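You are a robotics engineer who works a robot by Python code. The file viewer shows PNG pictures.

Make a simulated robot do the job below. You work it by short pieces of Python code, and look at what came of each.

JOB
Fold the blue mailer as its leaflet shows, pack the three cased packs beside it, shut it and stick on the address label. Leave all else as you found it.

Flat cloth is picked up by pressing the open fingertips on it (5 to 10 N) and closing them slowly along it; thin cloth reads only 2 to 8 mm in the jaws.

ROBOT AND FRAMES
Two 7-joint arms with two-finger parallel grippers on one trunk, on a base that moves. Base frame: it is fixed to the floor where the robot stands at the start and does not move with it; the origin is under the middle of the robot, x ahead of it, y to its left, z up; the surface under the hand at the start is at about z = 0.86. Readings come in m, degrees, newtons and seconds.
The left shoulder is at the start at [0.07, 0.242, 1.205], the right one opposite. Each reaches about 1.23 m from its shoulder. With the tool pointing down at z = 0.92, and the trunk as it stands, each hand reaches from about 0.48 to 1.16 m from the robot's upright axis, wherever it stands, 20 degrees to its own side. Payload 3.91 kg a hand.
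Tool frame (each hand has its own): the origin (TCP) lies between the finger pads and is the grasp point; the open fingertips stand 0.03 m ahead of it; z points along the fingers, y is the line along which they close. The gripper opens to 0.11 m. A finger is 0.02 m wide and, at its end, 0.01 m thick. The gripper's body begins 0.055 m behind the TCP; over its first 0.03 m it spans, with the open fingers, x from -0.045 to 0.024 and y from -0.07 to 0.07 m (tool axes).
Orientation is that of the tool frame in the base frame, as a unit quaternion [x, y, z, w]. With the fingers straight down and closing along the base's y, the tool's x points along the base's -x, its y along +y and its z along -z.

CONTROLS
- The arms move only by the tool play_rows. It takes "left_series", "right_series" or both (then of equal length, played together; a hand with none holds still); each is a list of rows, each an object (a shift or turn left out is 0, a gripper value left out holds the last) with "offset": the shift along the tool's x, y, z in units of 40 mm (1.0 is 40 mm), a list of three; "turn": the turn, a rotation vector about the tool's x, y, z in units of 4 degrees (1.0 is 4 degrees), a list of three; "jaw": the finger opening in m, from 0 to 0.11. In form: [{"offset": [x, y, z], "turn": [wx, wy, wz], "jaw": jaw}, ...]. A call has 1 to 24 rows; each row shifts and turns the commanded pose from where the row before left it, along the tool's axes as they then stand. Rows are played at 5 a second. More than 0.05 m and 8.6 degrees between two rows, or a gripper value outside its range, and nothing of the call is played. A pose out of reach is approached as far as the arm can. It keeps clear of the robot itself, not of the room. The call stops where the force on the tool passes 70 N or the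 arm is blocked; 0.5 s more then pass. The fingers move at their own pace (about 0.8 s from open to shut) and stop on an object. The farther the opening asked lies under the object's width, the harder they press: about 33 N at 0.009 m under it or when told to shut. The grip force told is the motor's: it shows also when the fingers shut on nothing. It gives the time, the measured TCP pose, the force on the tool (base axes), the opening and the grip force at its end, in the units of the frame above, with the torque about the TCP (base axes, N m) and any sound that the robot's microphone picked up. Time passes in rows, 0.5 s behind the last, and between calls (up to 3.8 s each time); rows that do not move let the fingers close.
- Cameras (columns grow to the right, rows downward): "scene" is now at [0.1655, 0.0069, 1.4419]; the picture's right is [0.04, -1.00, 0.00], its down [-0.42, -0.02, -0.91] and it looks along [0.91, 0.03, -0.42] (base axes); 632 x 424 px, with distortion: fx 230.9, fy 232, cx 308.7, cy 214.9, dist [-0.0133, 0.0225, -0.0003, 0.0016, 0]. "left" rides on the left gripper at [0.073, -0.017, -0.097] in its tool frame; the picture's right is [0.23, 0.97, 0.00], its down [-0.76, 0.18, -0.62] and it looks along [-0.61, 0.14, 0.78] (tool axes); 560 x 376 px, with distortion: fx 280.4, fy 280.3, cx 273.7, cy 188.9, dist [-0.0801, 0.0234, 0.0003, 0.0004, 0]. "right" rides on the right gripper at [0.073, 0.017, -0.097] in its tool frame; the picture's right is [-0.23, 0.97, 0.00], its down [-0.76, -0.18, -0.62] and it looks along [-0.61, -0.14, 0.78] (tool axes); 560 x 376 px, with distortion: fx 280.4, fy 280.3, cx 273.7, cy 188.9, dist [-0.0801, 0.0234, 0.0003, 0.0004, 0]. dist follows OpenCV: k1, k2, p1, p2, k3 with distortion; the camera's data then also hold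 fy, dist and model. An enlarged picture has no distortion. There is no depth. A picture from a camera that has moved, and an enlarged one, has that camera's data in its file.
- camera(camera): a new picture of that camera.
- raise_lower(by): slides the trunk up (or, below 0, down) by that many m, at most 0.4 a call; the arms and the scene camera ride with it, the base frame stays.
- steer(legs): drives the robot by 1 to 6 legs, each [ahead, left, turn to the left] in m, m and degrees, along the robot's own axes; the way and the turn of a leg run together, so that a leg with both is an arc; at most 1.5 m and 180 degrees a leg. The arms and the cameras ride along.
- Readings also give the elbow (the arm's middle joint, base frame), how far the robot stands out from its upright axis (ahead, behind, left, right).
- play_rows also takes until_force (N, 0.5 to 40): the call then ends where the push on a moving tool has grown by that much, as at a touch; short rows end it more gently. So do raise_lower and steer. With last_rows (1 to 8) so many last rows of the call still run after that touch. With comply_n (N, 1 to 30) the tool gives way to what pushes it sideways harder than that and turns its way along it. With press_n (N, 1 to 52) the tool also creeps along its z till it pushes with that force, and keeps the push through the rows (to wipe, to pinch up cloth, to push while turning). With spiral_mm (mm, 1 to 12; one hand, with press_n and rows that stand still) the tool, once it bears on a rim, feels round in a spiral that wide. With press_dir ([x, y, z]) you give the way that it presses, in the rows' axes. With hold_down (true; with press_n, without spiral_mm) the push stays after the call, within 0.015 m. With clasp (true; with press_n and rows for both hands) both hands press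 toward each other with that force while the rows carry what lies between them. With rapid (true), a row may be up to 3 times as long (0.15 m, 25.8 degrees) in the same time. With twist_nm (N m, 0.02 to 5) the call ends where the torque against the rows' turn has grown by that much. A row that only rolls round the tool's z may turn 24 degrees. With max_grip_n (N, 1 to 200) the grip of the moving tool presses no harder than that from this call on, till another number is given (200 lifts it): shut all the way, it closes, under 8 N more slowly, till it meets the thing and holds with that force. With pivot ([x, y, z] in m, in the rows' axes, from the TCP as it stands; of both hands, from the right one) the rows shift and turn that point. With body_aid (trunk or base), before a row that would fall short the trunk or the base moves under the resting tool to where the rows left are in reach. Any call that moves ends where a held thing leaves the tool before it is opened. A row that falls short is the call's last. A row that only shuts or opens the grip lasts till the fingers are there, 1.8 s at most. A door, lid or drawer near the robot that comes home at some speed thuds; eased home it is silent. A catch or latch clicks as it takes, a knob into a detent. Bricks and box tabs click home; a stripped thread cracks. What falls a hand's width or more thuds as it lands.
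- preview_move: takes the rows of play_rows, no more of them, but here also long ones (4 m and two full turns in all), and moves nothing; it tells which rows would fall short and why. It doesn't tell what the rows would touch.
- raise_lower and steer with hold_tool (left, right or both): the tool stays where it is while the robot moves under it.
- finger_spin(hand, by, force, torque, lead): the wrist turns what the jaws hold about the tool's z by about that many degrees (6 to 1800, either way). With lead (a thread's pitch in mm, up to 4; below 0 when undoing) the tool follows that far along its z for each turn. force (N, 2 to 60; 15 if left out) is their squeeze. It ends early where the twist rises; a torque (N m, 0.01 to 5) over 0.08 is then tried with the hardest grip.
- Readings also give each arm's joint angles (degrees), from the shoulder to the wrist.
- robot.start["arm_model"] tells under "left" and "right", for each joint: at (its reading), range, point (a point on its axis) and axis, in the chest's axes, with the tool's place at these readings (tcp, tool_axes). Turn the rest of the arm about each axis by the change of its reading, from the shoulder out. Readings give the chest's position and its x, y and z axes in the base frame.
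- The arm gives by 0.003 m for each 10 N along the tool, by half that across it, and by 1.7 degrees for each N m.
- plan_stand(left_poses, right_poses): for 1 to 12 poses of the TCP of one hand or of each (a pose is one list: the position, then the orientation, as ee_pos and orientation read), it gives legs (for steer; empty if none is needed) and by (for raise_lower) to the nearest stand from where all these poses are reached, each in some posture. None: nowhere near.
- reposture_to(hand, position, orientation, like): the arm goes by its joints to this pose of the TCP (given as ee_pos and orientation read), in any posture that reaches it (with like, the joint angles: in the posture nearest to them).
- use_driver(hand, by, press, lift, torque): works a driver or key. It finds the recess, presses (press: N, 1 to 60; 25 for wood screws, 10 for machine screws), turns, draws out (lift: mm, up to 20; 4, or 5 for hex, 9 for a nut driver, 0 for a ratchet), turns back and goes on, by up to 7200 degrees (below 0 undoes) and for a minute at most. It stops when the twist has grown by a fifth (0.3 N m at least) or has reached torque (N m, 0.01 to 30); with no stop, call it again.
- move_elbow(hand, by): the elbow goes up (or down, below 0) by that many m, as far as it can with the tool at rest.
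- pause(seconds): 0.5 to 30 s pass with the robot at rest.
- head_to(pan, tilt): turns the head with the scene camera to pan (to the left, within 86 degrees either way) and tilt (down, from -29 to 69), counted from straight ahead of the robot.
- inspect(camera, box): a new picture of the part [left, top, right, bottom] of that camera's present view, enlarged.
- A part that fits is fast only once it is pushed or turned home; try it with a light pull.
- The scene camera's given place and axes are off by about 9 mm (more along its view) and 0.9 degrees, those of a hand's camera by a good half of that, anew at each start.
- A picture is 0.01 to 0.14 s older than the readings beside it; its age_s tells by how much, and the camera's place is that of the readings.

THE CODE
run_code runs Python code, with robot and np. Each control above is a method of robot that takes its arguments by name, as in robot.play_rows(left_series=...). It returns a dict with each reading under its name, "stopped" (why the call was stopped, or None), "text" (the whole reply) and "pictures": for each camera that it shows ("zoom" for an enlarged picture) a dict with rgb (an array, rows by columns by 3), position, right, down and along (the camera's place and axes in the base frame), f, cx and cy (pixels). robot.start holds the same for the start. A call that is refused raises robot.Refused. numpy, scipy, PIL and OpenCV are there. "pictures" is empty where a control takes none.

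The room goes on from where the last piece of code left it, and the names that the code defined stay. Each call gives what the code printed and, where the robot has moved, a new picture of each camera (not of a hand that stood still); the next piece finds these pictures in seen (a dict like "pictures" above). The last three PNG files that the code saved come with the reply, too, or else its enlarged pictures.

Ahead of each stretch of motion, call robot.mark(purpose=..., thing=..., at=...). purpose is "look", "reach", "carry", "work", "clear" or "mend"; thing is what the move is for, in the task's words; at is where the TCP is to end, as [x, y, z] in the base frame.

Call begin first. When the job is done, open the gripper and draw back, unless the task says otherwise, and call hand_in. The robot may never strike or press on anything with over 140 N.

Request:
begin()

```text
The code runs in /workdir/runs/start0.
t: 0.0
left_ee_pos: [0.5551, 0.4299, 1.1637]
left_orientation: [0.0, 1.0, 0.0, -0.001]
left_contact_force: [0.3, -0.4, -0.6]
left_moment: [0.01, -0.01, -0.03]
left_finger_gap: 0.1098
left_grasp_force: 0.0
left_joint angles: [-7.8, 120.1, 12.0, 127.0, 115.7, -74.5, 38.9]
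left_elbow: [0.1404, 0.7086, 1.4748]
right_ee_pos: [0.7373, -0.0629, 1.0837]
right_orientation: [0.0, 1.0, -0.001, 0.0]
right_contact_force: [0.7, 0.7, 0.4]
right_moment: [0.02, -0.01, 0.01]
right_finger_gap: 0.1099
right_grasp_force: 0.0
right_joint angles: [98.3, 35.2, -92.2, 106.2, -83.1, 90.4, -109.1]
right_elbow: [0.5295, -0.5236, 1.2689]
trunk travel left (down, up): [-0.65, 0.29]
robot x, y, heading: [-0.0017, 0.003, 0.0]
stands out: [0.791, 0.27, 0.81, 0.599]
chest position: [0.0104, 0.0029, 1.2047]
chest axes: [[1.0, 0.0, -0.0081], [0.0, 1.0, -0.0021], [0.0081, 0.0021, 1.0]]
head pan, tilt: [2.1, 24.5]
at 0 s; pictures: scene, right, left
```

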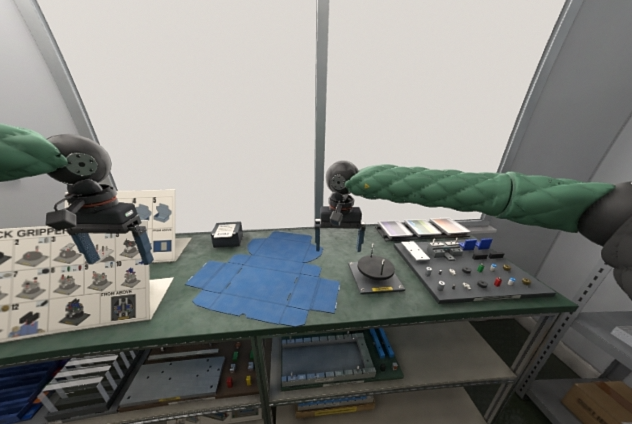

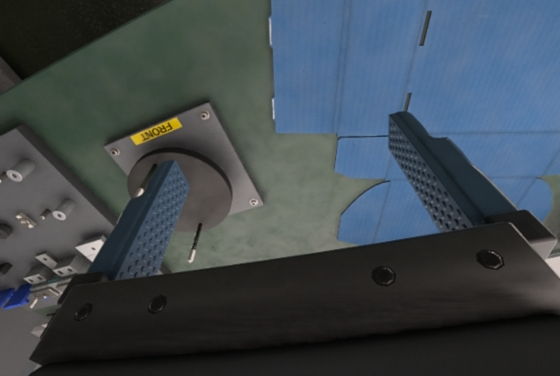

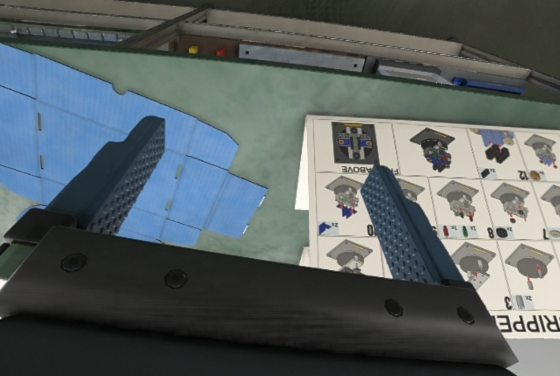

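```python
from PIL import Image
import os
def save(p,name,scale=1):
    im=Image.fromarray(p['rgb'] if isinstance(p,dict) else p)
    if scale!=1: im=im.resize((int(im.width*scale),int(im.height*scale)),Image.LANCZOS)
    im.save(name)
print(robot.start.keys())
print({k:v for k,v in robot.start['pictures']['scene'].items() if k!='rgb'})
r=robot.inspect(camera='scene',box=[170,200,370,340]); save(r['pictures']['zoom'],'a.png')
print(r['text'])
print({k:v for k,v in r['pictures']['zoom'].items() if k!='rgb'})
r=robot.inspect(camera='scene',box=[100,180,200,270]); save(r['pictures']['zoom'],'b.png')
r=robot.inspect(camera='scene',box=[360,195,510,295]); save(r['pictures']['zoom'],'c.png')
print(robot.start['arm_model'])
```

```text
dict_keys(['stopped', 'text', 't', 'left_ee_pos', 'left_orientation', 'left_contact_force', 'left_moment', 'left_finger_gap', 'left_grasp_force', 'left_joint angles', 'left_elbow', 'right_ee_pos', 'right_orientation', 'right_contact_force', 'right_moment', 'right_finger_gap', 'right_grasp_force', 'right_joint angles', 'right_elbow', 'trunk travel left (down, up)', 'robot x, y, heading', 'stands out', 'chest position', 'chest axes', 'head pan, tilt', 'pictures', 'arm_model'])
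{'position': array([0.1655, 0.0069, 1.4419]), 'right': array([ 0.0366, -0.9993,  0.0018]), 'down': array([-0.422 , -0.0171, -0.9064]), 'along': array([ 0.9059,  0.0324, -0.4223]), 'f': 230.9, 'cx': 308.7, 'cy': 214.9, 'fy': 232.0, 'dist': array([-0.0133,  0.0225, -0.0003,  0.0016,  0.    ]), 'model': 'radial', 'age_s': 0.049}
3.02 times; it has an f, cx and cy of its own
{'position': array([0.1655, 0.0069, 1.4419]), 'right': array([ 0.0366, -0.9993,  0.0018]), 'down': array([-0.422 , -0.0171, -0.9064]), 'along': array([ 0.9059,  0.0324, -0.4223]), 'f': 696.2, 'cx': 433.6, 'cy': 44.7, 'age_s': 0.049}
{'left': {'at': [-7.85, 120.09, 12.03, 126.98, 115.69, -74.46, 38.88], 'range': [[-66.0, 170.0], [-23.0, 147.0], [-147.0, 147.0], [2.0, 144.0], [-164.0, 164.0], [-115.0, 115.0], [-172.0, 172.0]], 'point': [[0.0602, 0.1533, 0.0016], [0.0602, 0.2399, 0.0017], [0.0707, 0.3801, 0.0827], [0.1319, 0.7034, 0.2736], [0.2766, 0.6303, 0.2484], [0.5327, 0.4254, 0.1608], [0.5336, 0.4256, 0.1058]], 'axis': [[0.0, -1.0, -0.0021], [0.9917, 0.0003, -0.1285], [-0.0644, -0.8642, -0.4991], [0.0979, 0.4922, -0.8649], [-0.7545, 0.6034, 0.258], [-0.6272, -0.7788, -0.0129], [-0.016, -0.0037, 0.9999]], 'slides': [False, False, False, False, False, False, False], 'tcp': [0.5357, 0.4261, -0.0292], 'tool_axes': [[-0.9999, -0.0004, -0.016], [-0.0005, 1.0, 0.0037], [0.016, 0.0037, -0.9999]]}, 'right': {'at': [98.34, 35.2, -92.17, 106.16, -83.09, 90.45, -109.13], 'range': [[-66.0, 170.0], [-23.0, 147.0], [-147.0, 147.0], [2.0, 144.0], [-164.0, 164.0], [-115.0, 115.0], [-172.0, 172.0]], 'point': [[0.0602, -0.1584, 0.0009], [0.0602, -0.2451, 0.0007], [0.1913, -0.3386, 0.0208], [0.5183, -0.5266, 0.0696], [0.6054, -0.3878, 0.0771], [0.7165, -0.0671, 0.0825], [0.7174, -0.0669, 0.0275]], 'axis': [[0.0, -1.0, -0.0021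], [0.153, 0.0021, -0.9882], [0.8076, -0.5766, 0.1238], [-0.1313, 0.0289, 0.9909], [0.3275, 0.9447, 0.0159], [-0.9447, 0.3277, -0.0134], [0.0153, 0.0032, -0.9999]], 'slides': [False, False, False, False, False, False, False], 'tcp': [0.7194, -0.0665, -0.1075], 'tool_axes': [[-0.9999, 0.0, -0.0153], [0.0, 1.0, 0.0032], [0.0153, 0.0032, -0.9999]]}}
at 0 s; pictures: a.png, b.png, c.png
```

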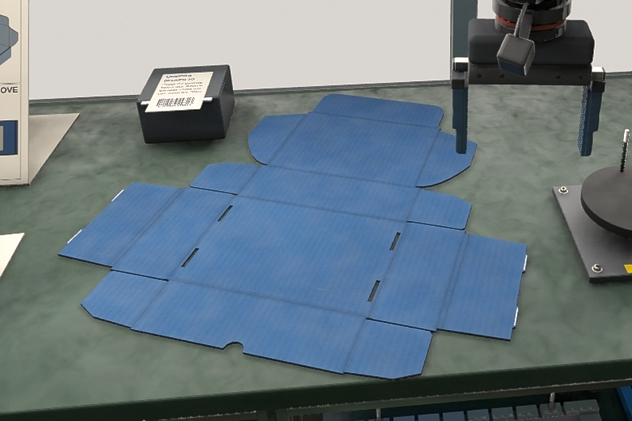

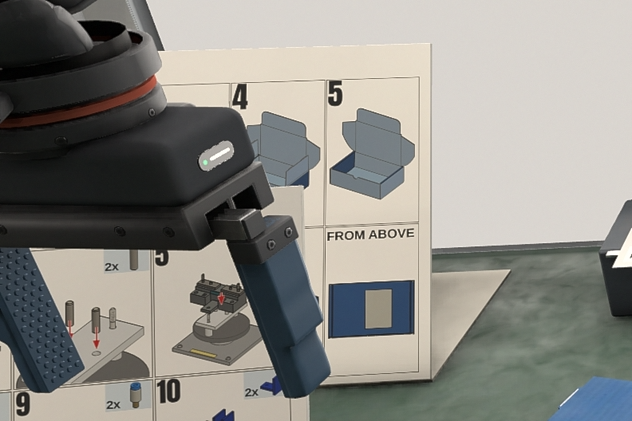

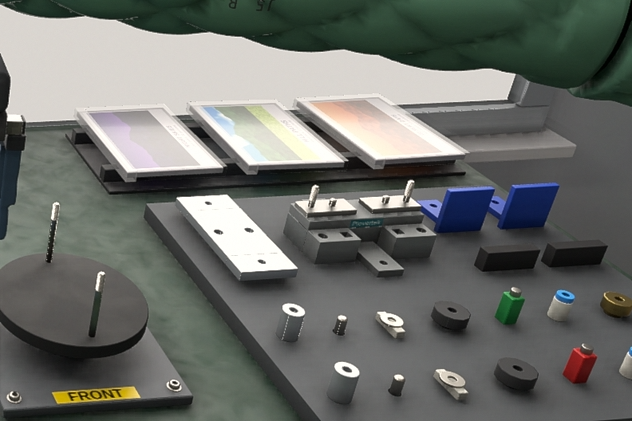

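```python
import cv2
from scipy.spatial.transform import Rotation as R
np.set_printoptions(precision=4,suppress=True,linewidth=160)
def ray(p,u,v):
    fx=p['f']; fy=p.get('fy',fx)
    if 'dist' in p and p['dist'] is not None:
        K=np.array([[fx,0,p['cx']],[0,fy,p['cy']],[0,0,1.]])
        x,y=cv2.undistortPoints(np.array([[[u,v]]],float),K,np.array(p['dist'],float))[0,0]
    else:
        x=(u-p['cx'])/fx; y=(v-p['cy'])/fy
    d=np.array(p['right'])*x+np.array(p['down'])*y+np.array(p['along'])
    return np.array(p['position']),d/np.linalg.norm(d)
def onz(p,u,v,z=0.86):
    o,d=ray(p,u,v); return o+d*(z-o[2])/d[2]
def proj(p,X):
    X=np.atleast_2d(np.array(X,float))-np.array(p['position'])
    c=np.stack([X@np.array(p['right']),X@np.array(p['down']),X@np.array(p['along'])],1)
    fx=p['f']; fy=p.get('fy',fx)
    K=np.array([[fx,0,p['cx']],[0,fy,p['cy']],[0,0,1.]])
    dist=np.array(p['dist'],float) if 'dist' in p and p['dist'] is not None else np.zeros(5)
    uv,_=cv2.projectPoints(c,np.zeros(3),np.zeros(3),K,dist)
    return uv[:,0,:]
def tri(obs):
    A=np.zeros((3,3));b=np.zeros(3)
    for p,u,v in obs:
        o,d=ray(p,u,v); M=np.eye(3)-np.outer(d,d); A+=M;b+=M@o
    X=np.linalg.solve(A,b)
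    res=[np.linalg.norm(np.cross(X-ray(p,u,v)[0],ray(p,u,v)[1])) for p,u,v in obs]
    return X,np.array(res)
def zoom(cam,box,name=None):
    r=robot.inspect(camera=cam,box=[int(b) for b in box]); p=r['pictures']['zoom']
    if name: save(p,name)
    return p
S0=robot.start['pictures']
Z1=zoom('scene',[170,200,370,340])
for n,(u,v) in dict(fl=(168,281),fr=(369,316),bl=(240,194),br=(408,222),lid_l=(310,113),lid_r=(441,130),wl0=(58,254),wl1=(132,183),wr0=(510,340),wr1=(527,245),front_l=(130,329),front_r=(343,372),disp=(143,142),disp2=(222,139)).items():
    print(n,onz(Z1,u,v))
for n,(u,v) in dict(leaf=(168,261),leafback=(181,243),big=(150,319),bigl=(0,339),edge0=(0,356),edge1=(577,306),packs=(383,238),packs2=(467,235),tt=(358,293)).items():
    print(n,onz(S0['scene'],u,v))
Za=zoom('scene',[180,255,270,315],'a.png')
Zb=zoom('scene',[255,270,345,330],'b.png')
Zc=zoom('scene',[205,212,335,290],'c.png')
```

```text
fl [0.7618 0.3317 0.86  ]
fr [0.7192 0.0958 0.86  ]
bl [0.9247 0.296  0.86  ]
br [0.8756 0.0646 0.86  ]
lid_l [1.1415 0.2437 0.86  ]
lid_r [1.0979 0.0284 0.86  ]
wl0 [0.8005 0.4806 0.86  ]
wl1 [0.9433 0.4525 0.86  ]
wr0 [ 0.6928 -0.0541  0.86  ]
wr1 [ 0.8382 -0.0839  0.86  ]
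front_l [0.6919 0.3452 0.86  ]
front_r [0.6474 0.1128 0.86  ]
disp [1.0458 0.4802 0.86  ]
disp2 [1.0588 0.3629 0.86  ]
leaf [0.9351 0.624  0.86  ]
leafback [1.0752 0.6455 0.86  ]
big [0.6494 0.5065 0.86  ]
bigl [0.5883 0.859  0.86  ]
edge0 [0.5437 0.8002 0.86  ]
edge1 [ 0.7623 -0.8282  0.86  ]
packs [ 1.1606 -0.3235  0.86  ]
packs2 [ 1.2071 -0.7534  0.86  ]
tt [ 0.7827 -0.1425  0.86  ]
at 0 s; pictures: a.png, b.png, c.png
```

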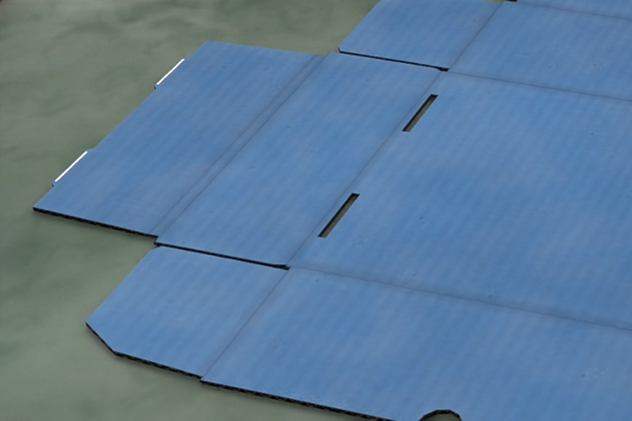

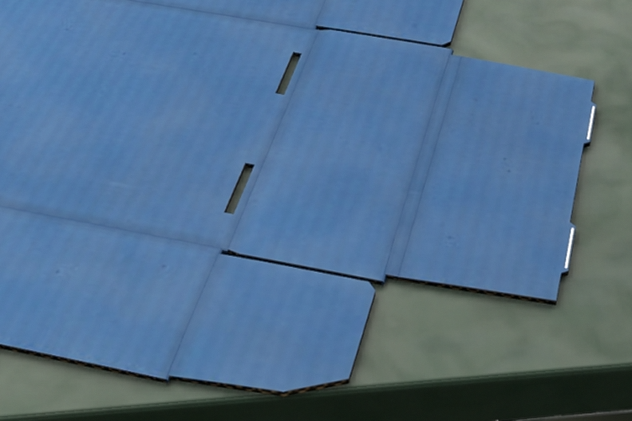

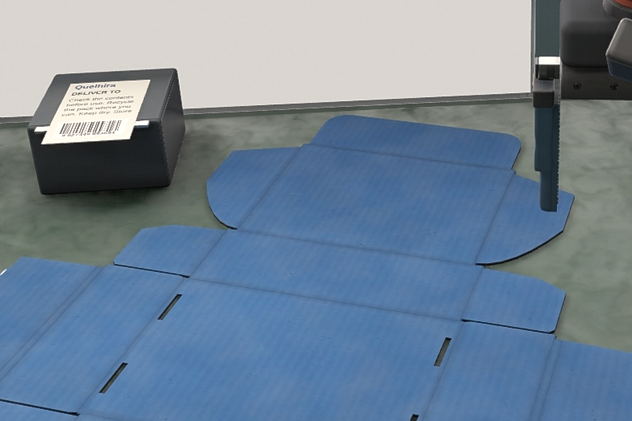

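```python
Zl0=zoom('scene',[180,255,270,315]); Zr0=zoom('scene',[255,270,345,330]); Zlid0=zoom('scene',[235,225,335,280]); Zp0=zoom('scene',[372,205,477,255]); Zd0=zoom('scene',[190,205,270,259])
robot.mark(purpose='look',thing='leaflet and blue mailer',at=[0.737,-0.063,1.35])
r=robot.raise_lower(by=0.27)
print(r['text'])
S1=robot.camera(camera='scene')['pictures']['scene']
print(proj(S1,[[1.0,0.8,0.98],[0.82,0.2,0.86],[1.15,-0.5,0.88]]))
```

```text
t: 3.9
left_ee_pos: [0.5563, 0.4314, 1.4325]
left_orientation: [0.0, 1.0, -0.001, -0.001]
left_contact_force: [-0.2, -0.2, 0.0]
left_moment: [0.0, 0.01, 0.01]
left_finger_gap: 0.1098
left_grasp_force: 0.1
left_joint angles: [-7.7, 120.0, 11.9, 127.1, 115.7, -74.5, 38.9]
left_elbow: [0.1432, 0.7053, 1.7467]
right_ee_pos: [0.7383, -0.0627, 1.355]
right_orientation: [0.0, 1.0, -0.001, 0.0]
right_contact_force: [-0.2, -0.4, 0.2]
right_moment: [0.0, -0.03, -0.02]
right_finger_gap: 0.1099
right_grasp_force: 0.1
right_joint angles: [98.4, 35.2, -92.1, 106.3, -83.0, 90.6, -109.0]
right_elbow: [0.527, -0.5221, 1.5394]
trunk travel left (down, up): [-0.92, 0.02]
robot x, y, heading: [-0.0017, 0.003, 0.0]
stands out: [0.792, 0.27, 0.811, 0.598]
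chest position: [0.0123, 0.0024, 1.4742]
chest axes: [[1.0, 0.0, -0.0085], [0.0, 1.0, -0.0022], [0.0085, 0.0022, 1.0]]
head pan, tilt: [2.1, 24.5]
[[147.4574 278.1607]
 [267.8681 334.0917]
 [410.9029 280.664 ]]
at 4 s; pictures: scene, right, left, 011_zoom.png, 012_zoom.png, 013_zoom.png
```

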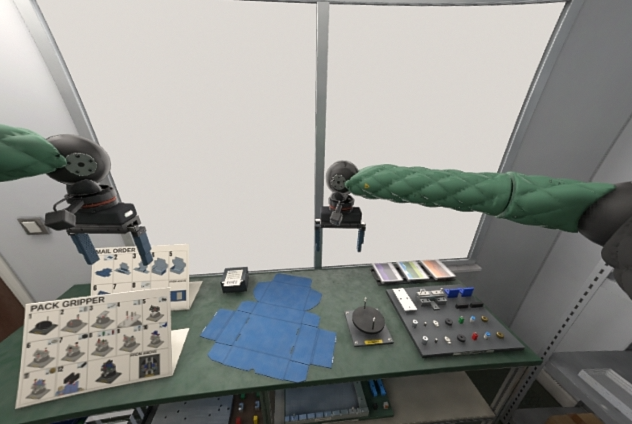

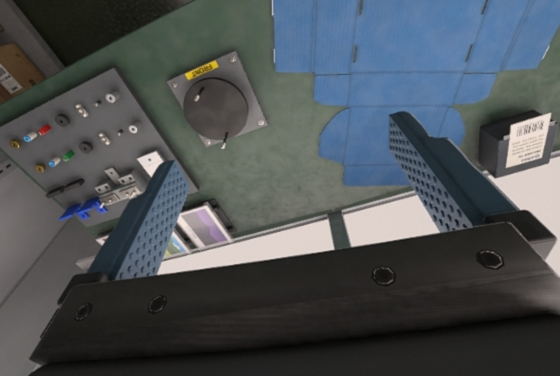

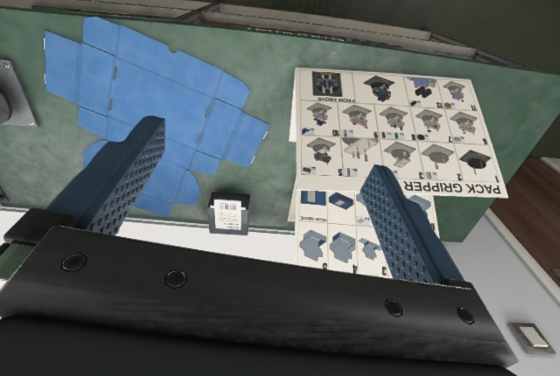

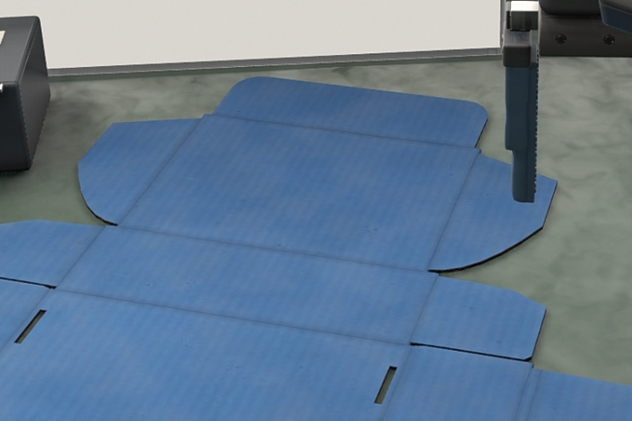

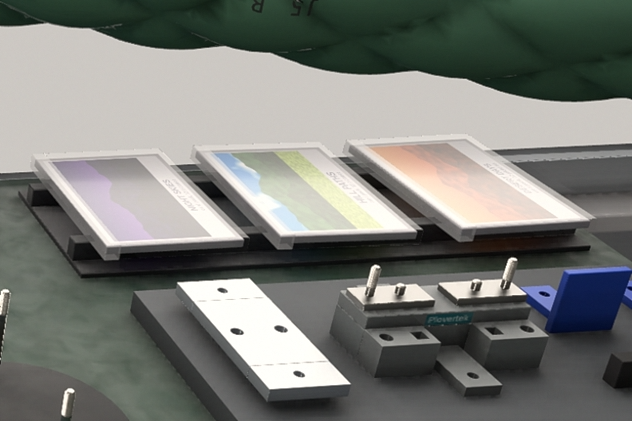

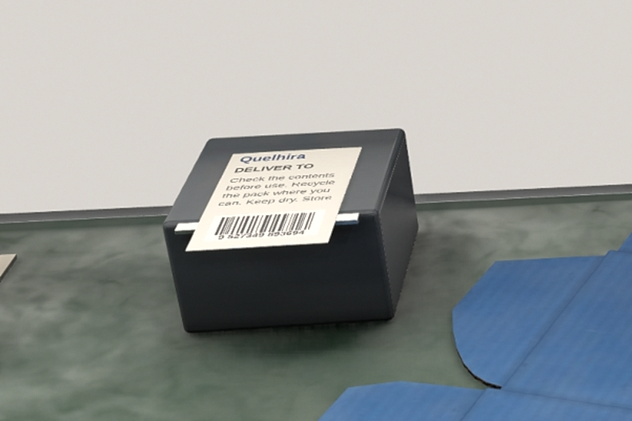

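```python
P1=dict(seen)
za=zoom('scene',[85,240,195,315],'a.png')
zb=zoom('left',[285,180,445,285])
im=Image.fromarray(zb['rgb']).rotate(180).resize((1120,752),Image.LANCZOS); im.save('b.png')
zb=zoom('left',[290,185,385,250])
im=Image.fromarray(zb['rgb']).rotate(180).resize((1120,752),Image.LANCZOS); im.save('c.png')
save(za,'a.png',2)
```

```text
at 4 s; pictures: b.png, c.png, a.png
```

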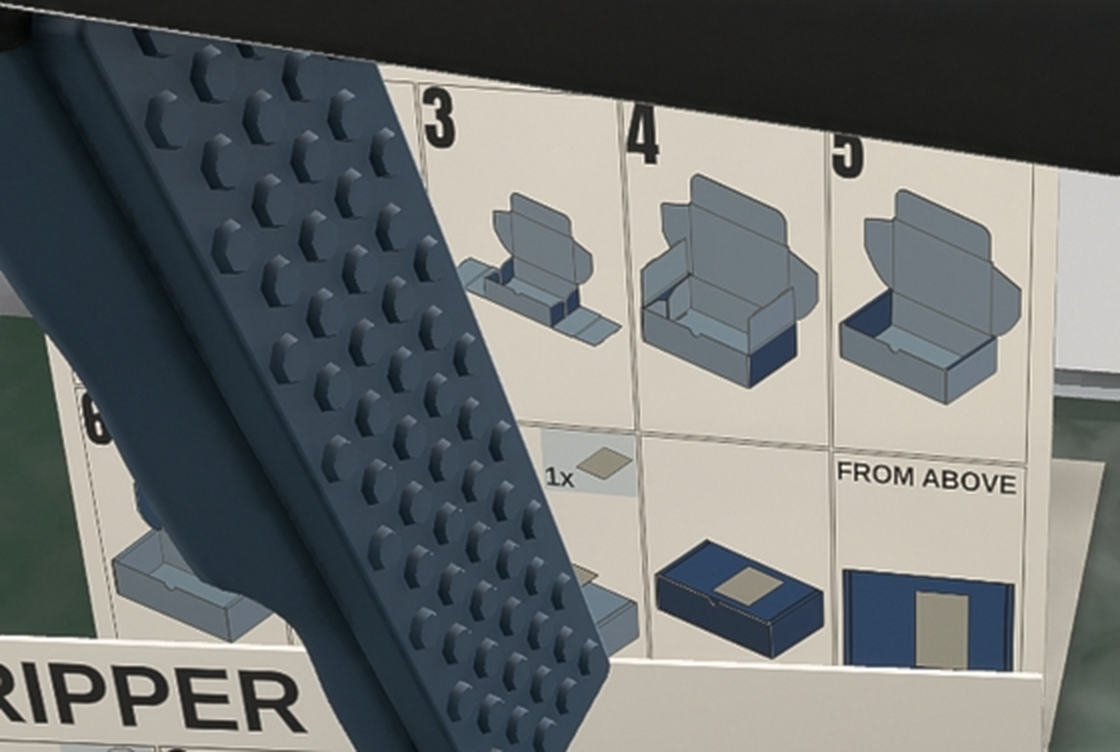

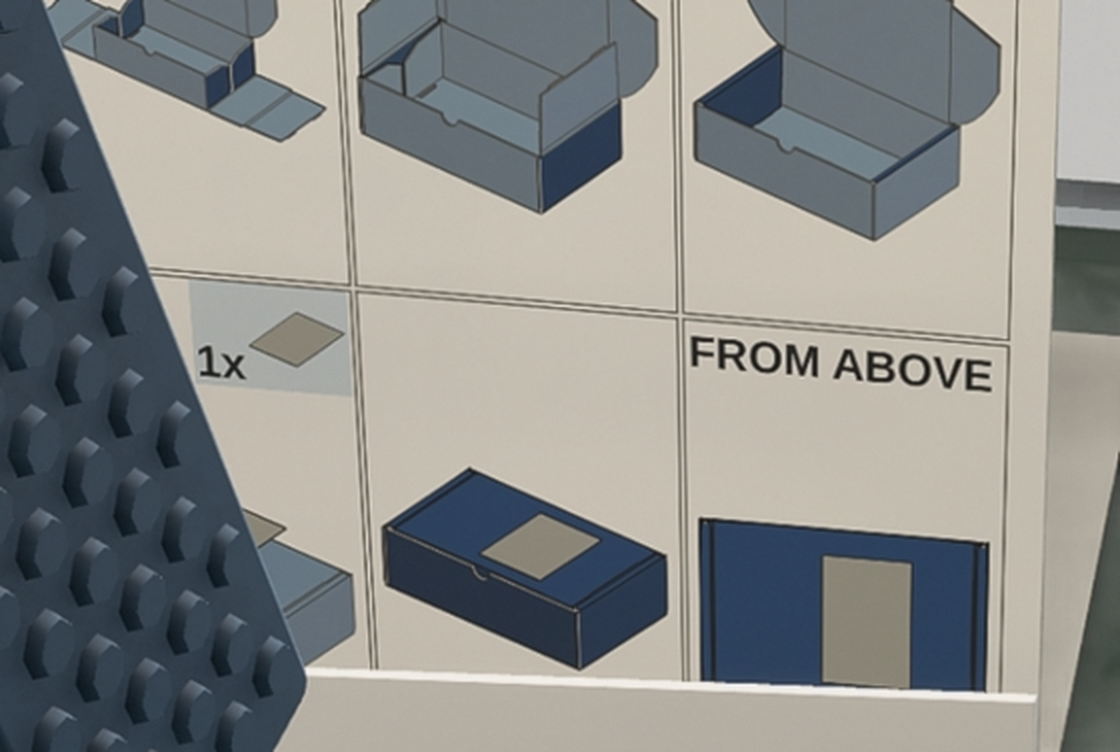

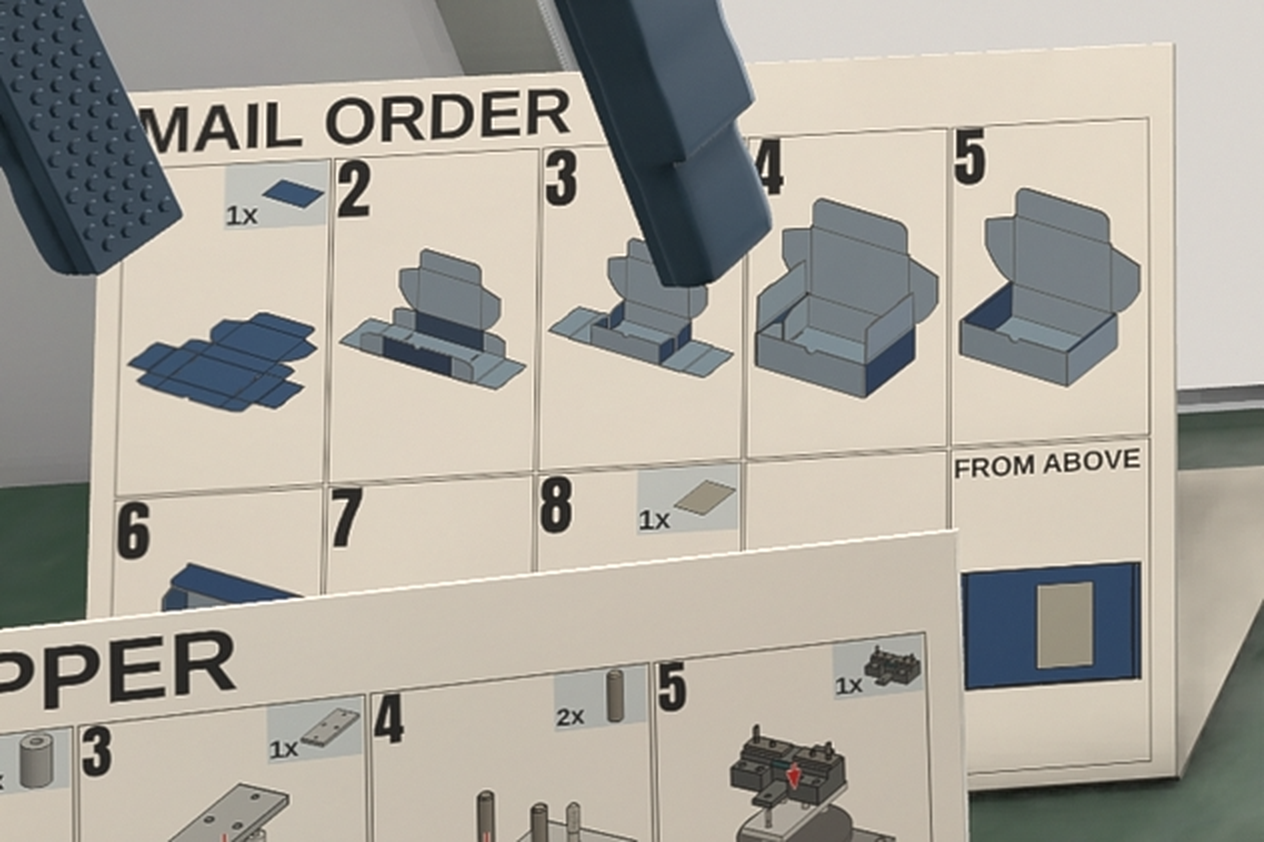

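```python
Zs1=zoom('scene',[185,268,355,382]); Zl1=zoom('left',[30,10,300,220]); Zr1=zoom('right',[265,0,560,198])
def ortho(p,z,xr,yr,res=0.0007):
    xs=np.arange(xr[1],xr[0],-res); ys=np.arange(yr[1],yr[0],-res)
    X,Y=np.meshgrid(xs,ys,indexing='ij')
    uv=proj(p,np.stack([X.ravel(),Y.ravel(),np.full(X.size,z)],1)).reshape(X.shape+(2,)).astype(np.float32)
    return cv2.remap(p['rgb'],uv[...,0],uv[...,1],cv2.INTER_CUBIC)
for p,n in ((Zs1,'a.png'),(Zl1,'b.png'),(Zr1,'c.png')):
    save(ortho(p,0.863,(0.6,1.25),(-0.15,0.55)),n)
```

```text
at 4 s; pictures: a.png, b.png, c.png
```

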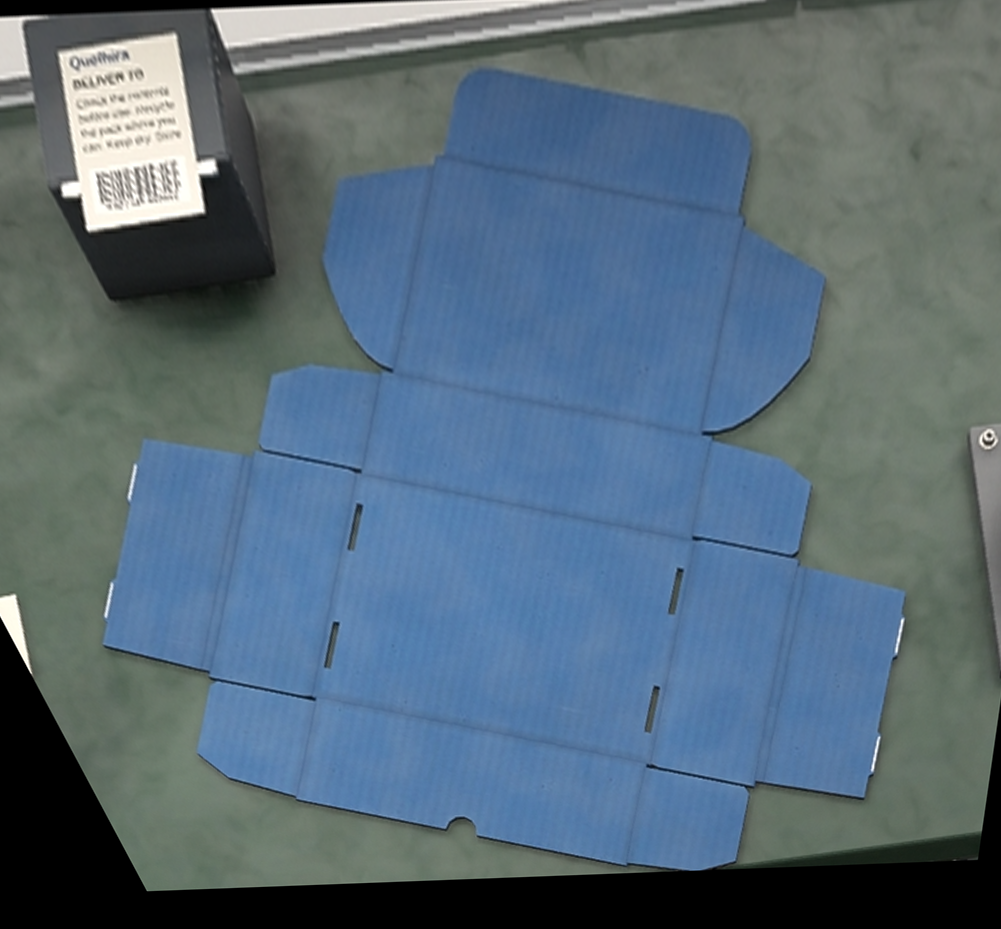

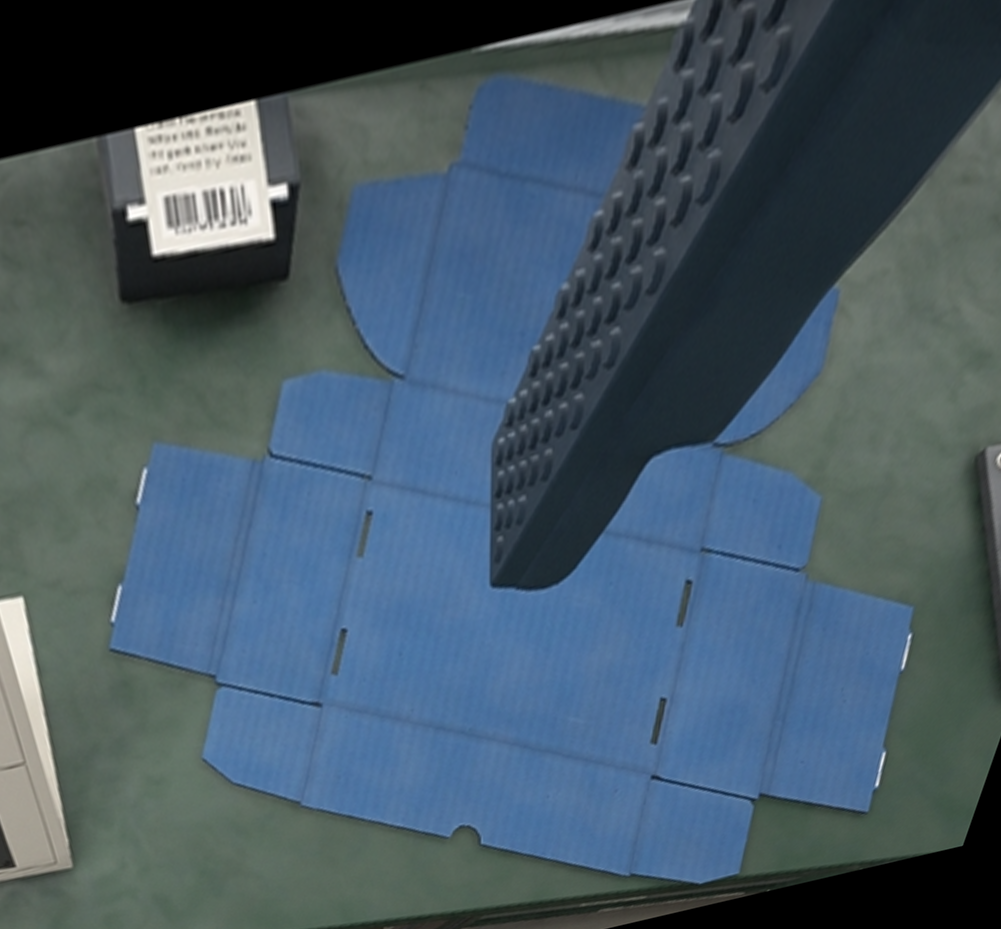

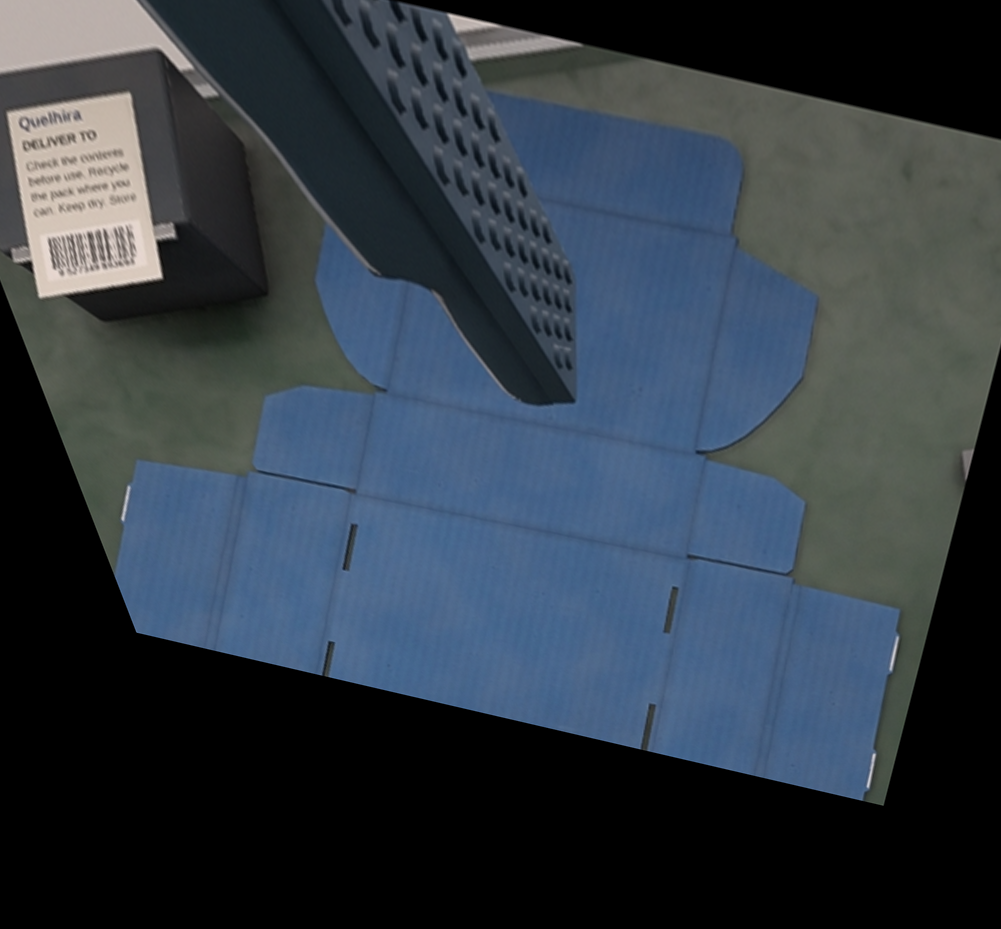

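```python
def tiles(cam,x0,y0,x1,y1,zf=5):
    W,H=(632,424) if cam=='scene' else (560,376)
    w,h=int(W/zf),int(H/zf); out=[]
    nx=max(1,int(np.ceil((x1-x0-w)/(0.85*w)))+1); ny=max(1,int(np.ceil((y1-y0-h)/(0.85*h)))+1)
    for yy in np.linspace(y0,max(y0,y1-h),ny):
        for xx in np.linspace(x0,max(x0,x1-w),nx):
            xx=min(max(0,xx),W-w); yy=min(max(0,yy),H-h)
            out.append(zoom(cam,[xx,yy,xx+w,yy+h]))
    return out
Ts1=tiles('scene',190,262,400,388); Tl1=tiles('left',0,10,300,240,4); Tr1=tiles('right',150,0,560,200,4)
def orthoB(ps,c,ang,z,ur,vr,res=0.0005):
    if isinstance(ps,dict): ps=[ps]
    us=np.arange(ur[1],ur[0],-res); vs=np.arange(vr[1],vr[0],-res)
    U,V=np.meshgrid(us,vs,indexing='ij'); a=np.radians(ang)
    X=c[0]+U*np.cos(a)-V*np.sin(a); Y=c[1]+U*np.sin(a)+V*np.cos(a)
    P=np.stack([X.ravel(),Y.ravel(),np.full(X.size,z)],1)
    out=np.zeros(U.shape+(3,),np.uint8); best=np.full(U.shape,-1e9)
    for p in ps:
        Q=P-np.array(p['position']); zc=Q@np.array(p['along']); x=Q@np.array(p['right'])/zc; y=Q@np.array(p['down'])/zc
        if 'dist' in p:
            k1,k2,p1,p2,k3=p['dist']; r2=x*x+y*y; k=1+k1*r2+k2*r2*r2
            x,y=x*k+2*p1*x*y+p2*(r2+2*x*x), y*k+p1*(r2+2*y*y)+2*p2*x*y
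        uu=(x*p['f']+p['cx']).reshape(U.shape).astype(np.float32); vv=(y*p.get('fy',p['f'])+p['cy']).reshape(U.shape).astype(np.float32)
        H,W=p['rgb'].shape[:2]
        sc=np.minimum(np.minimum(uu,W-1-uu),np.minimum(vv,H-1-vv)); sc[zc.reshape(U.shape)<=0]=-1
        im=cv2.remap(p['rgb'],uu,vv,cv2.INTER_CUBIC); m=(sc>best)&(sc>0)
        out[m]=im[m]; best[m]=sc[m]
    return out
UR=(-0.18,0.39);VR=(-0.3,0.3)
save(orthoB(Ts1,(0.817,0.197),-11.1,0.863,UR,VR),'a.png')
save(orthoB([Zl0,Zr0,Zlid0,Za,Zb,Zc],(0.817,0.197),-11.1,0.863,UR,VR),'b.png')
save(orthoB(Tl1,(0.810,0.191),-11.7,0.863,UR,VR),'c.png')
```

```text
at 4 s; pictures: a.png, b.png, c.png
```

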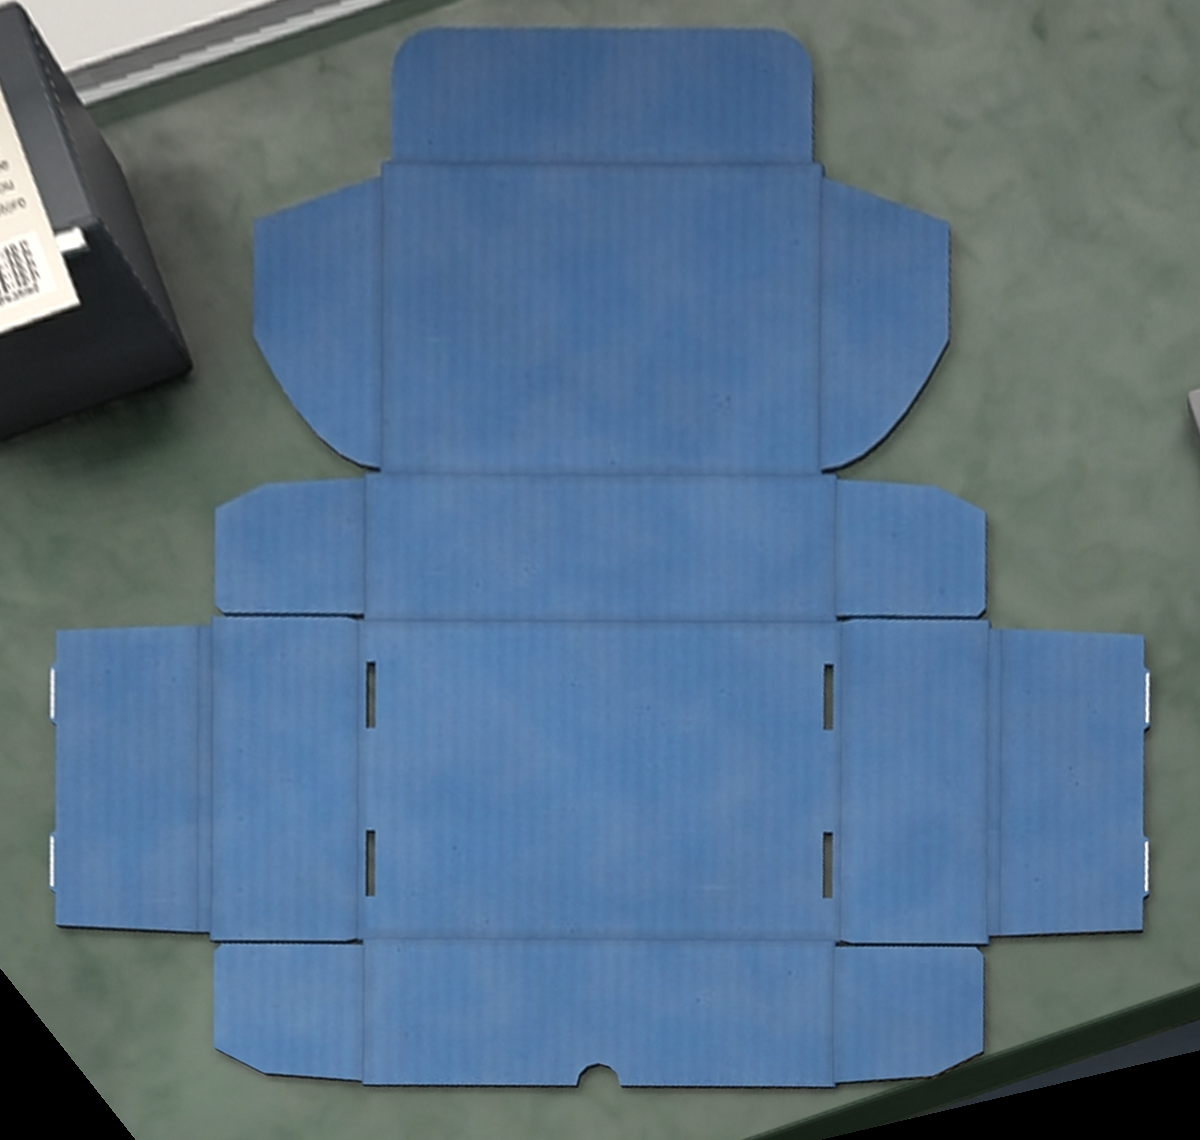

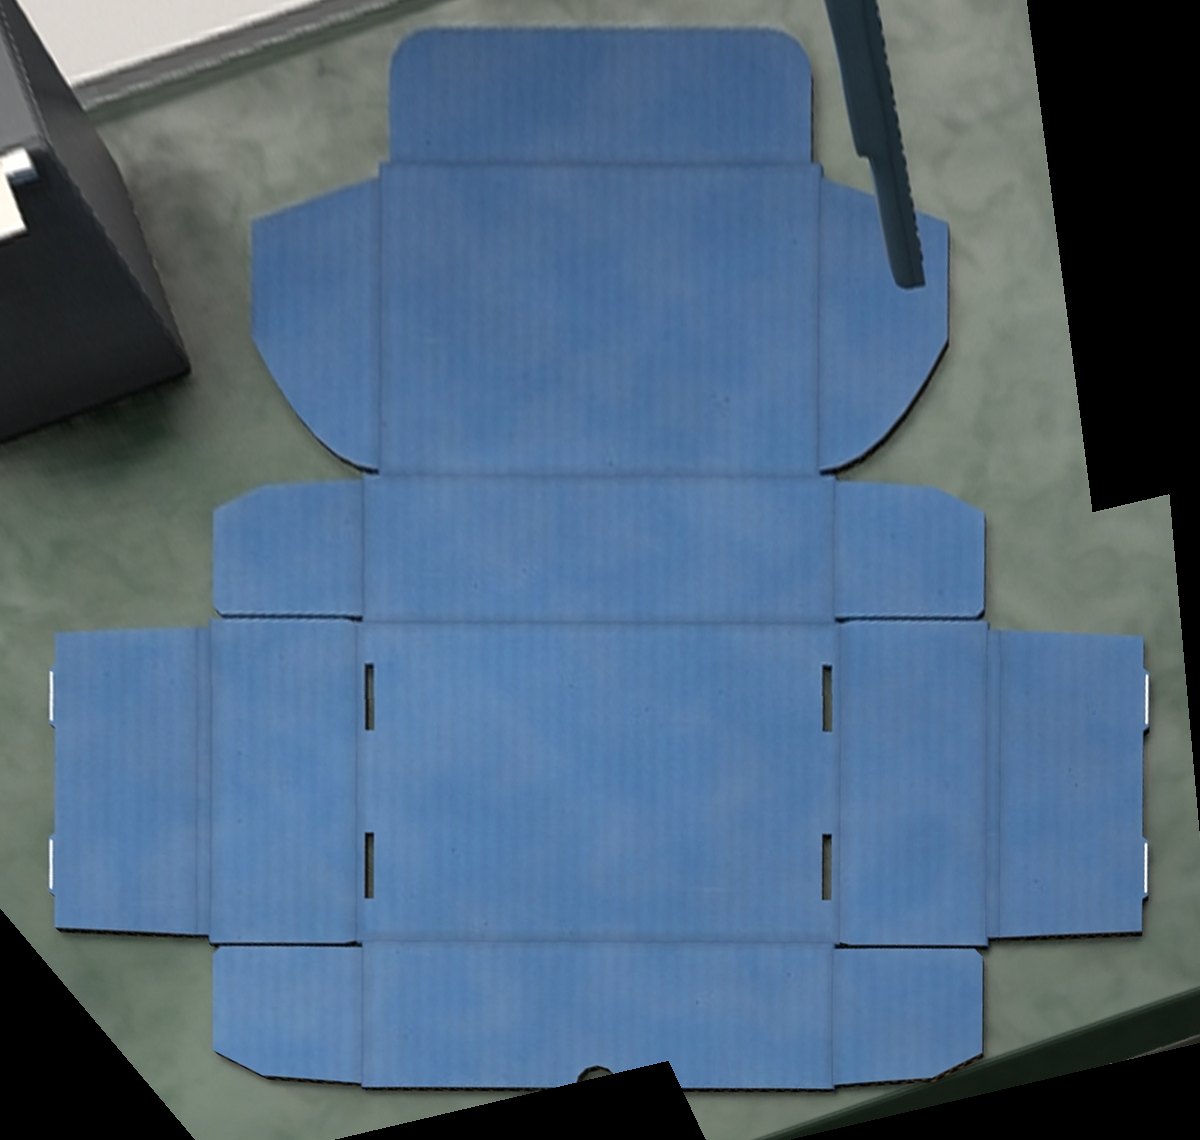

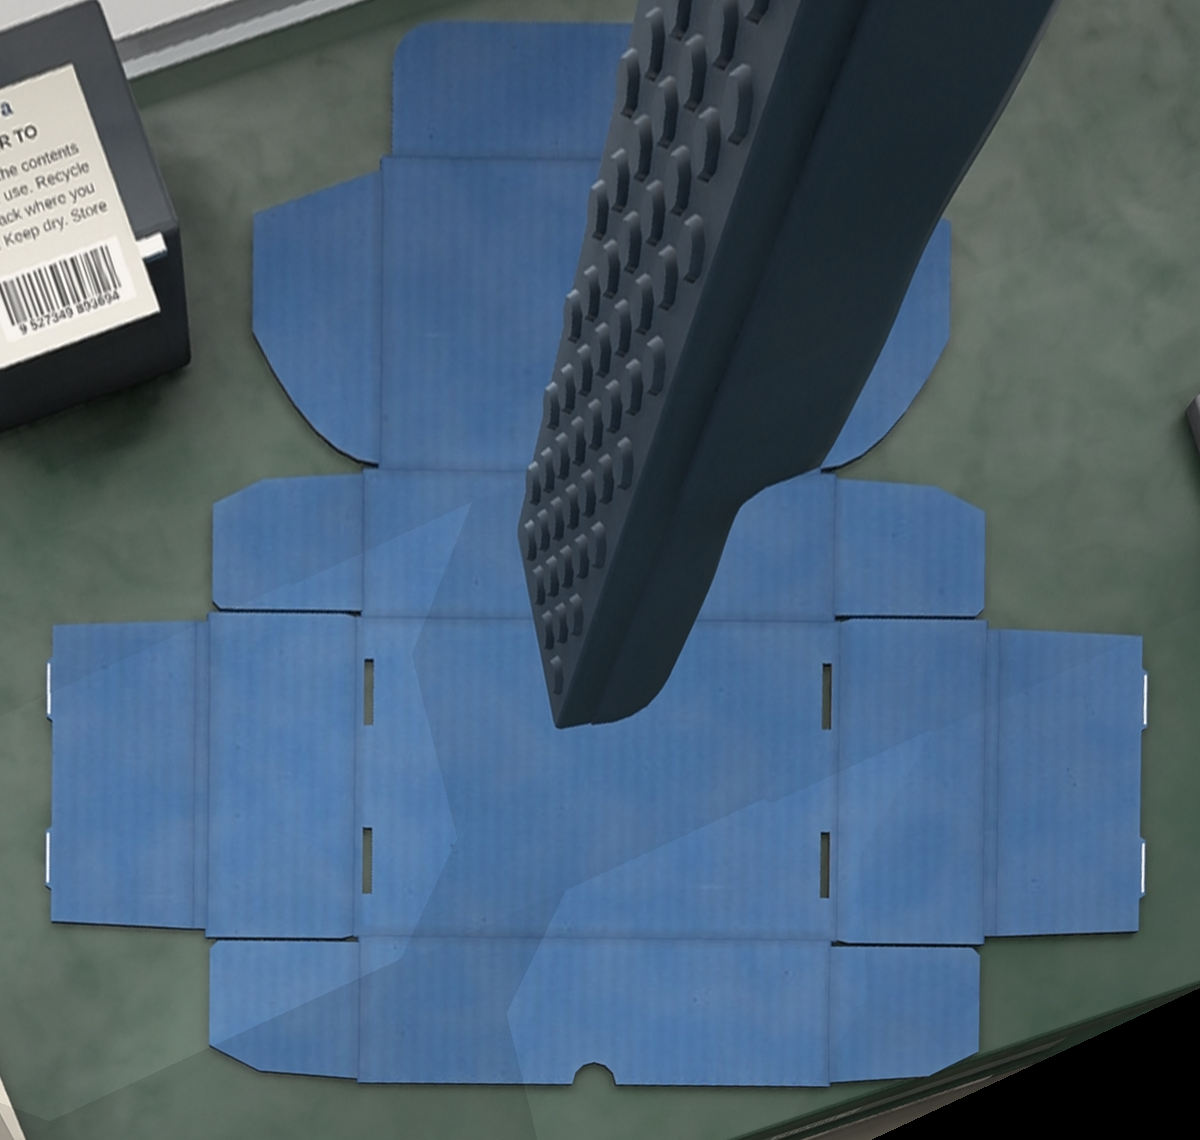

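```python
from scipy.optimize import least_squares
refc=(0.817,0.197); refa=-11.1
def px2B(col,row): return np.array([UR[1]-row*0.0005, VR[1]-col*0.0005])
def B2W(uv,c,ang,z):
    a=np.radians(ang); return np.array([c[0]+uv[0]*np.cos(a)-uv[1]*np.sin(a), c[1]+uv[0]*np.sin(a)+uv[1]*np.cos(a), z])
ref=orthoB(Ts1,refc,refa,0.863,UR,VR)
pts=[(57,630),(57,924),(1143,636),(1143,929),(215,510),(986,512),(215,1047),(983,1050),(268,1072),(598,1068),(370,664),(370,725),(370,833),(370,893),(828,667),(828,727),(828,833),(828,895),(254,222),(949,222),(254,335),(949,340),(400,38),(805,40),(382,170),(821,172),(378,472),(824,473),(212,622),(988,625),(212,938),(988,940),(363,1083),(835,1085)]
def feat(im):
    f=im.astype(np.float32); b=(f[...,2]-0.5*f[...,0]-0.5*f[...,1])/(f.sum(2)/3+25)
    return cv2.GaussianBlur(np.clip(b,0.03,0.3),(0,0),1.5)
Fref=feat(ref)
def match(p,c,ang,srch=30,h=26):
    o=orthoB(p,c,ang,0.863,UR,VR); F=feat(o); valid=o.sum(2)>0; out=[]
    for i,(x,y) in enumerate(pts):
        if min(x,y)<h+1: continue
        x0,y0,x1,y1=max(0,x-h-srch),max(0,y-h-srch),min(1200,x+h+srch),min(F.shape[0],y+h+srch)
        T=Fref[y-h:y+h+1,x-h:x+h+1]; M=cv2.matchTemplate(F[y0:y1,x0:x1],T,cv2.TM_CCOEFF_NORMED)
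        _,mx,_,(a,b)=cv2.minMaxLoc(M)
        if mx<0.88 or a in(0,M.shape[1]-1) or b in(0,M.shape[0]-1): continue
        if not valid[y0+b:y0+b+2*h+1,x0+a:x0+a+2*h+1].all(): continue
        da=0.5*(M[b,a-1]-M[b,a+1])/(M[b,a-1]-2*M[b,a]+M[b,a+1]); db=0.5*(M[b-1,a]-M[b+1,a])/(M[b-1,a]-2*M[b,a]+M[b+1,a])
        X=B2W(px2B(x0+a+da+h,y0+b+db+h),c,ang,0.863)
        out.append((i,X))
    return out
OBS=[]  # cam, camera pos, Rcam, unit ray in cam frame, point id
def camR(p):
    M=np.stack([p['right'],p['down'],p['along']],1); U_,_,Vt=np.linalg.svd(M); return U_@Vt
def addview(cam,ps,c,ang,sig=0.0006):
    if isinstance(ps,dict): ps=[ps]
    m=match(ps,c,ang); p=ps[0]; Rm=camR(p)
    for i,X in m:
        d=Rm.T@(X-p['position']); OBS.append((cam,np.array(p['position']),Rm,d/np.linalg.norm(d),i,sig))
    return len(m)
print(addview('scene',Ts1,refc,refa),addview('scene',[Zl0,Zr0,Zlid0,Za,Zb,Zc],refc,refa),addview('left',Tl1,(0.81,0.191),-11.7),addview('left',S0['left'],(0.812,0.193),-11.7,0.001),addview('right',Tr1,(0.803,0.203),-11.1),addview('right',S0['right'],(0.808,0.2),-11.1,0.001))
cams=['scene','left','right']
def resid(x):
    cal={c:x[6*i:6*i+6] for i,c in enumerate(cams)}; z=x[18]; P=x[19:].reshape(-1,2); res=[]
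    Rc={c:R.from_rotvec(cal[c][:3]).as_matrix() for c in cams}
    for cam,pos,Rm,d,i,sig in OBS:
        o=pos+Rm@cal[cam][3:]; dd=Rm@Rc[cam]@d; X=o+dd*(z-o[2])/dd[2]; res+=list((X[:2]-P[i])/sig)
    for c in cams:
        s=1 if c=='scene' else 0.55
        res+=list(cal[c][:3]/(np.radians(0.55)*s))+list(cal[c][3:]/(0.0055*s))
    res.append((z-0.863)/0.004)
    res+=list((P-P0).ravel()/0.1)
    return np.array(res)
P0=np.array([B2W(px2B(*p),refc,refa,0)[:2] for p in pts])
sol=least_squares(resid,np.r_[np.zeros(18),0.863,P0.ravel()],loss='soft_l1',x_scale=0.01)
for i,c in enumerate(cams): print(c,np.degrees(sol.x[6*i:6*i+3]),sol.x[6*i+3:6*i+6])
P=sol.x[19:].reshape(-1,2); print('z',sol.x[18],'rms',np.sqrt(np.mean(sol.fun[:2*len(OBS)]**2)))
cov=np.linalg.inv(sol.jac.T@sol.jac); print(np.sqrt(np.diag(cov))[:23])
c=P[10:18].mean(0); d=P[10:14].mean(0)-P[14:18].mean(0); print(c,np.degrees(np.arctan2(d[1],d[0]))-90,np.linalg.norm(d))
d=(P[0]+P[1]-P[2]-P[3])/2; print(np.degrees(np.arctan2(d[1],d[0]))-90,np.linalg.norm(d))
r=robot.preview_move(right_series=[{'offset':[0,0,2],'turn':[0,0,0]}]); print(r)
```

```text
34 28 30 18 19 10
scene [-0.2655 -0.0671  0.1645] [ 0.0007  0.0023 -0.0058]
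left [ 0.6746  0.5204 -0.4484] [ 0.0017  0.002  -0.0003]
right [ 0.1127 -0.2458  0.269 ] [-0.0014  0.0006  0.0015]
z 0.8621260210156056 rms 0.538474612654496
[0.0009 0.0042 0.002  0.0029 0.0021 0.0024 0.0012 0.003  0.0037 0.0024 0.0025 0.0022 0.0014 0.0031 0.0037 0.0025 0.0023 0.0022 0.002  0.0029 0.0031 0.0029
 0.0027]
[0.8063 0.1985] -11.406130374343448 0.22901984794669455
-11.489056855723405 0.5427076110942876
{'stopped': None, 'text': 'every row is in reach', 'every row is in reach': '', 'pictures': {}}
at 4 s; pictures: scene
```

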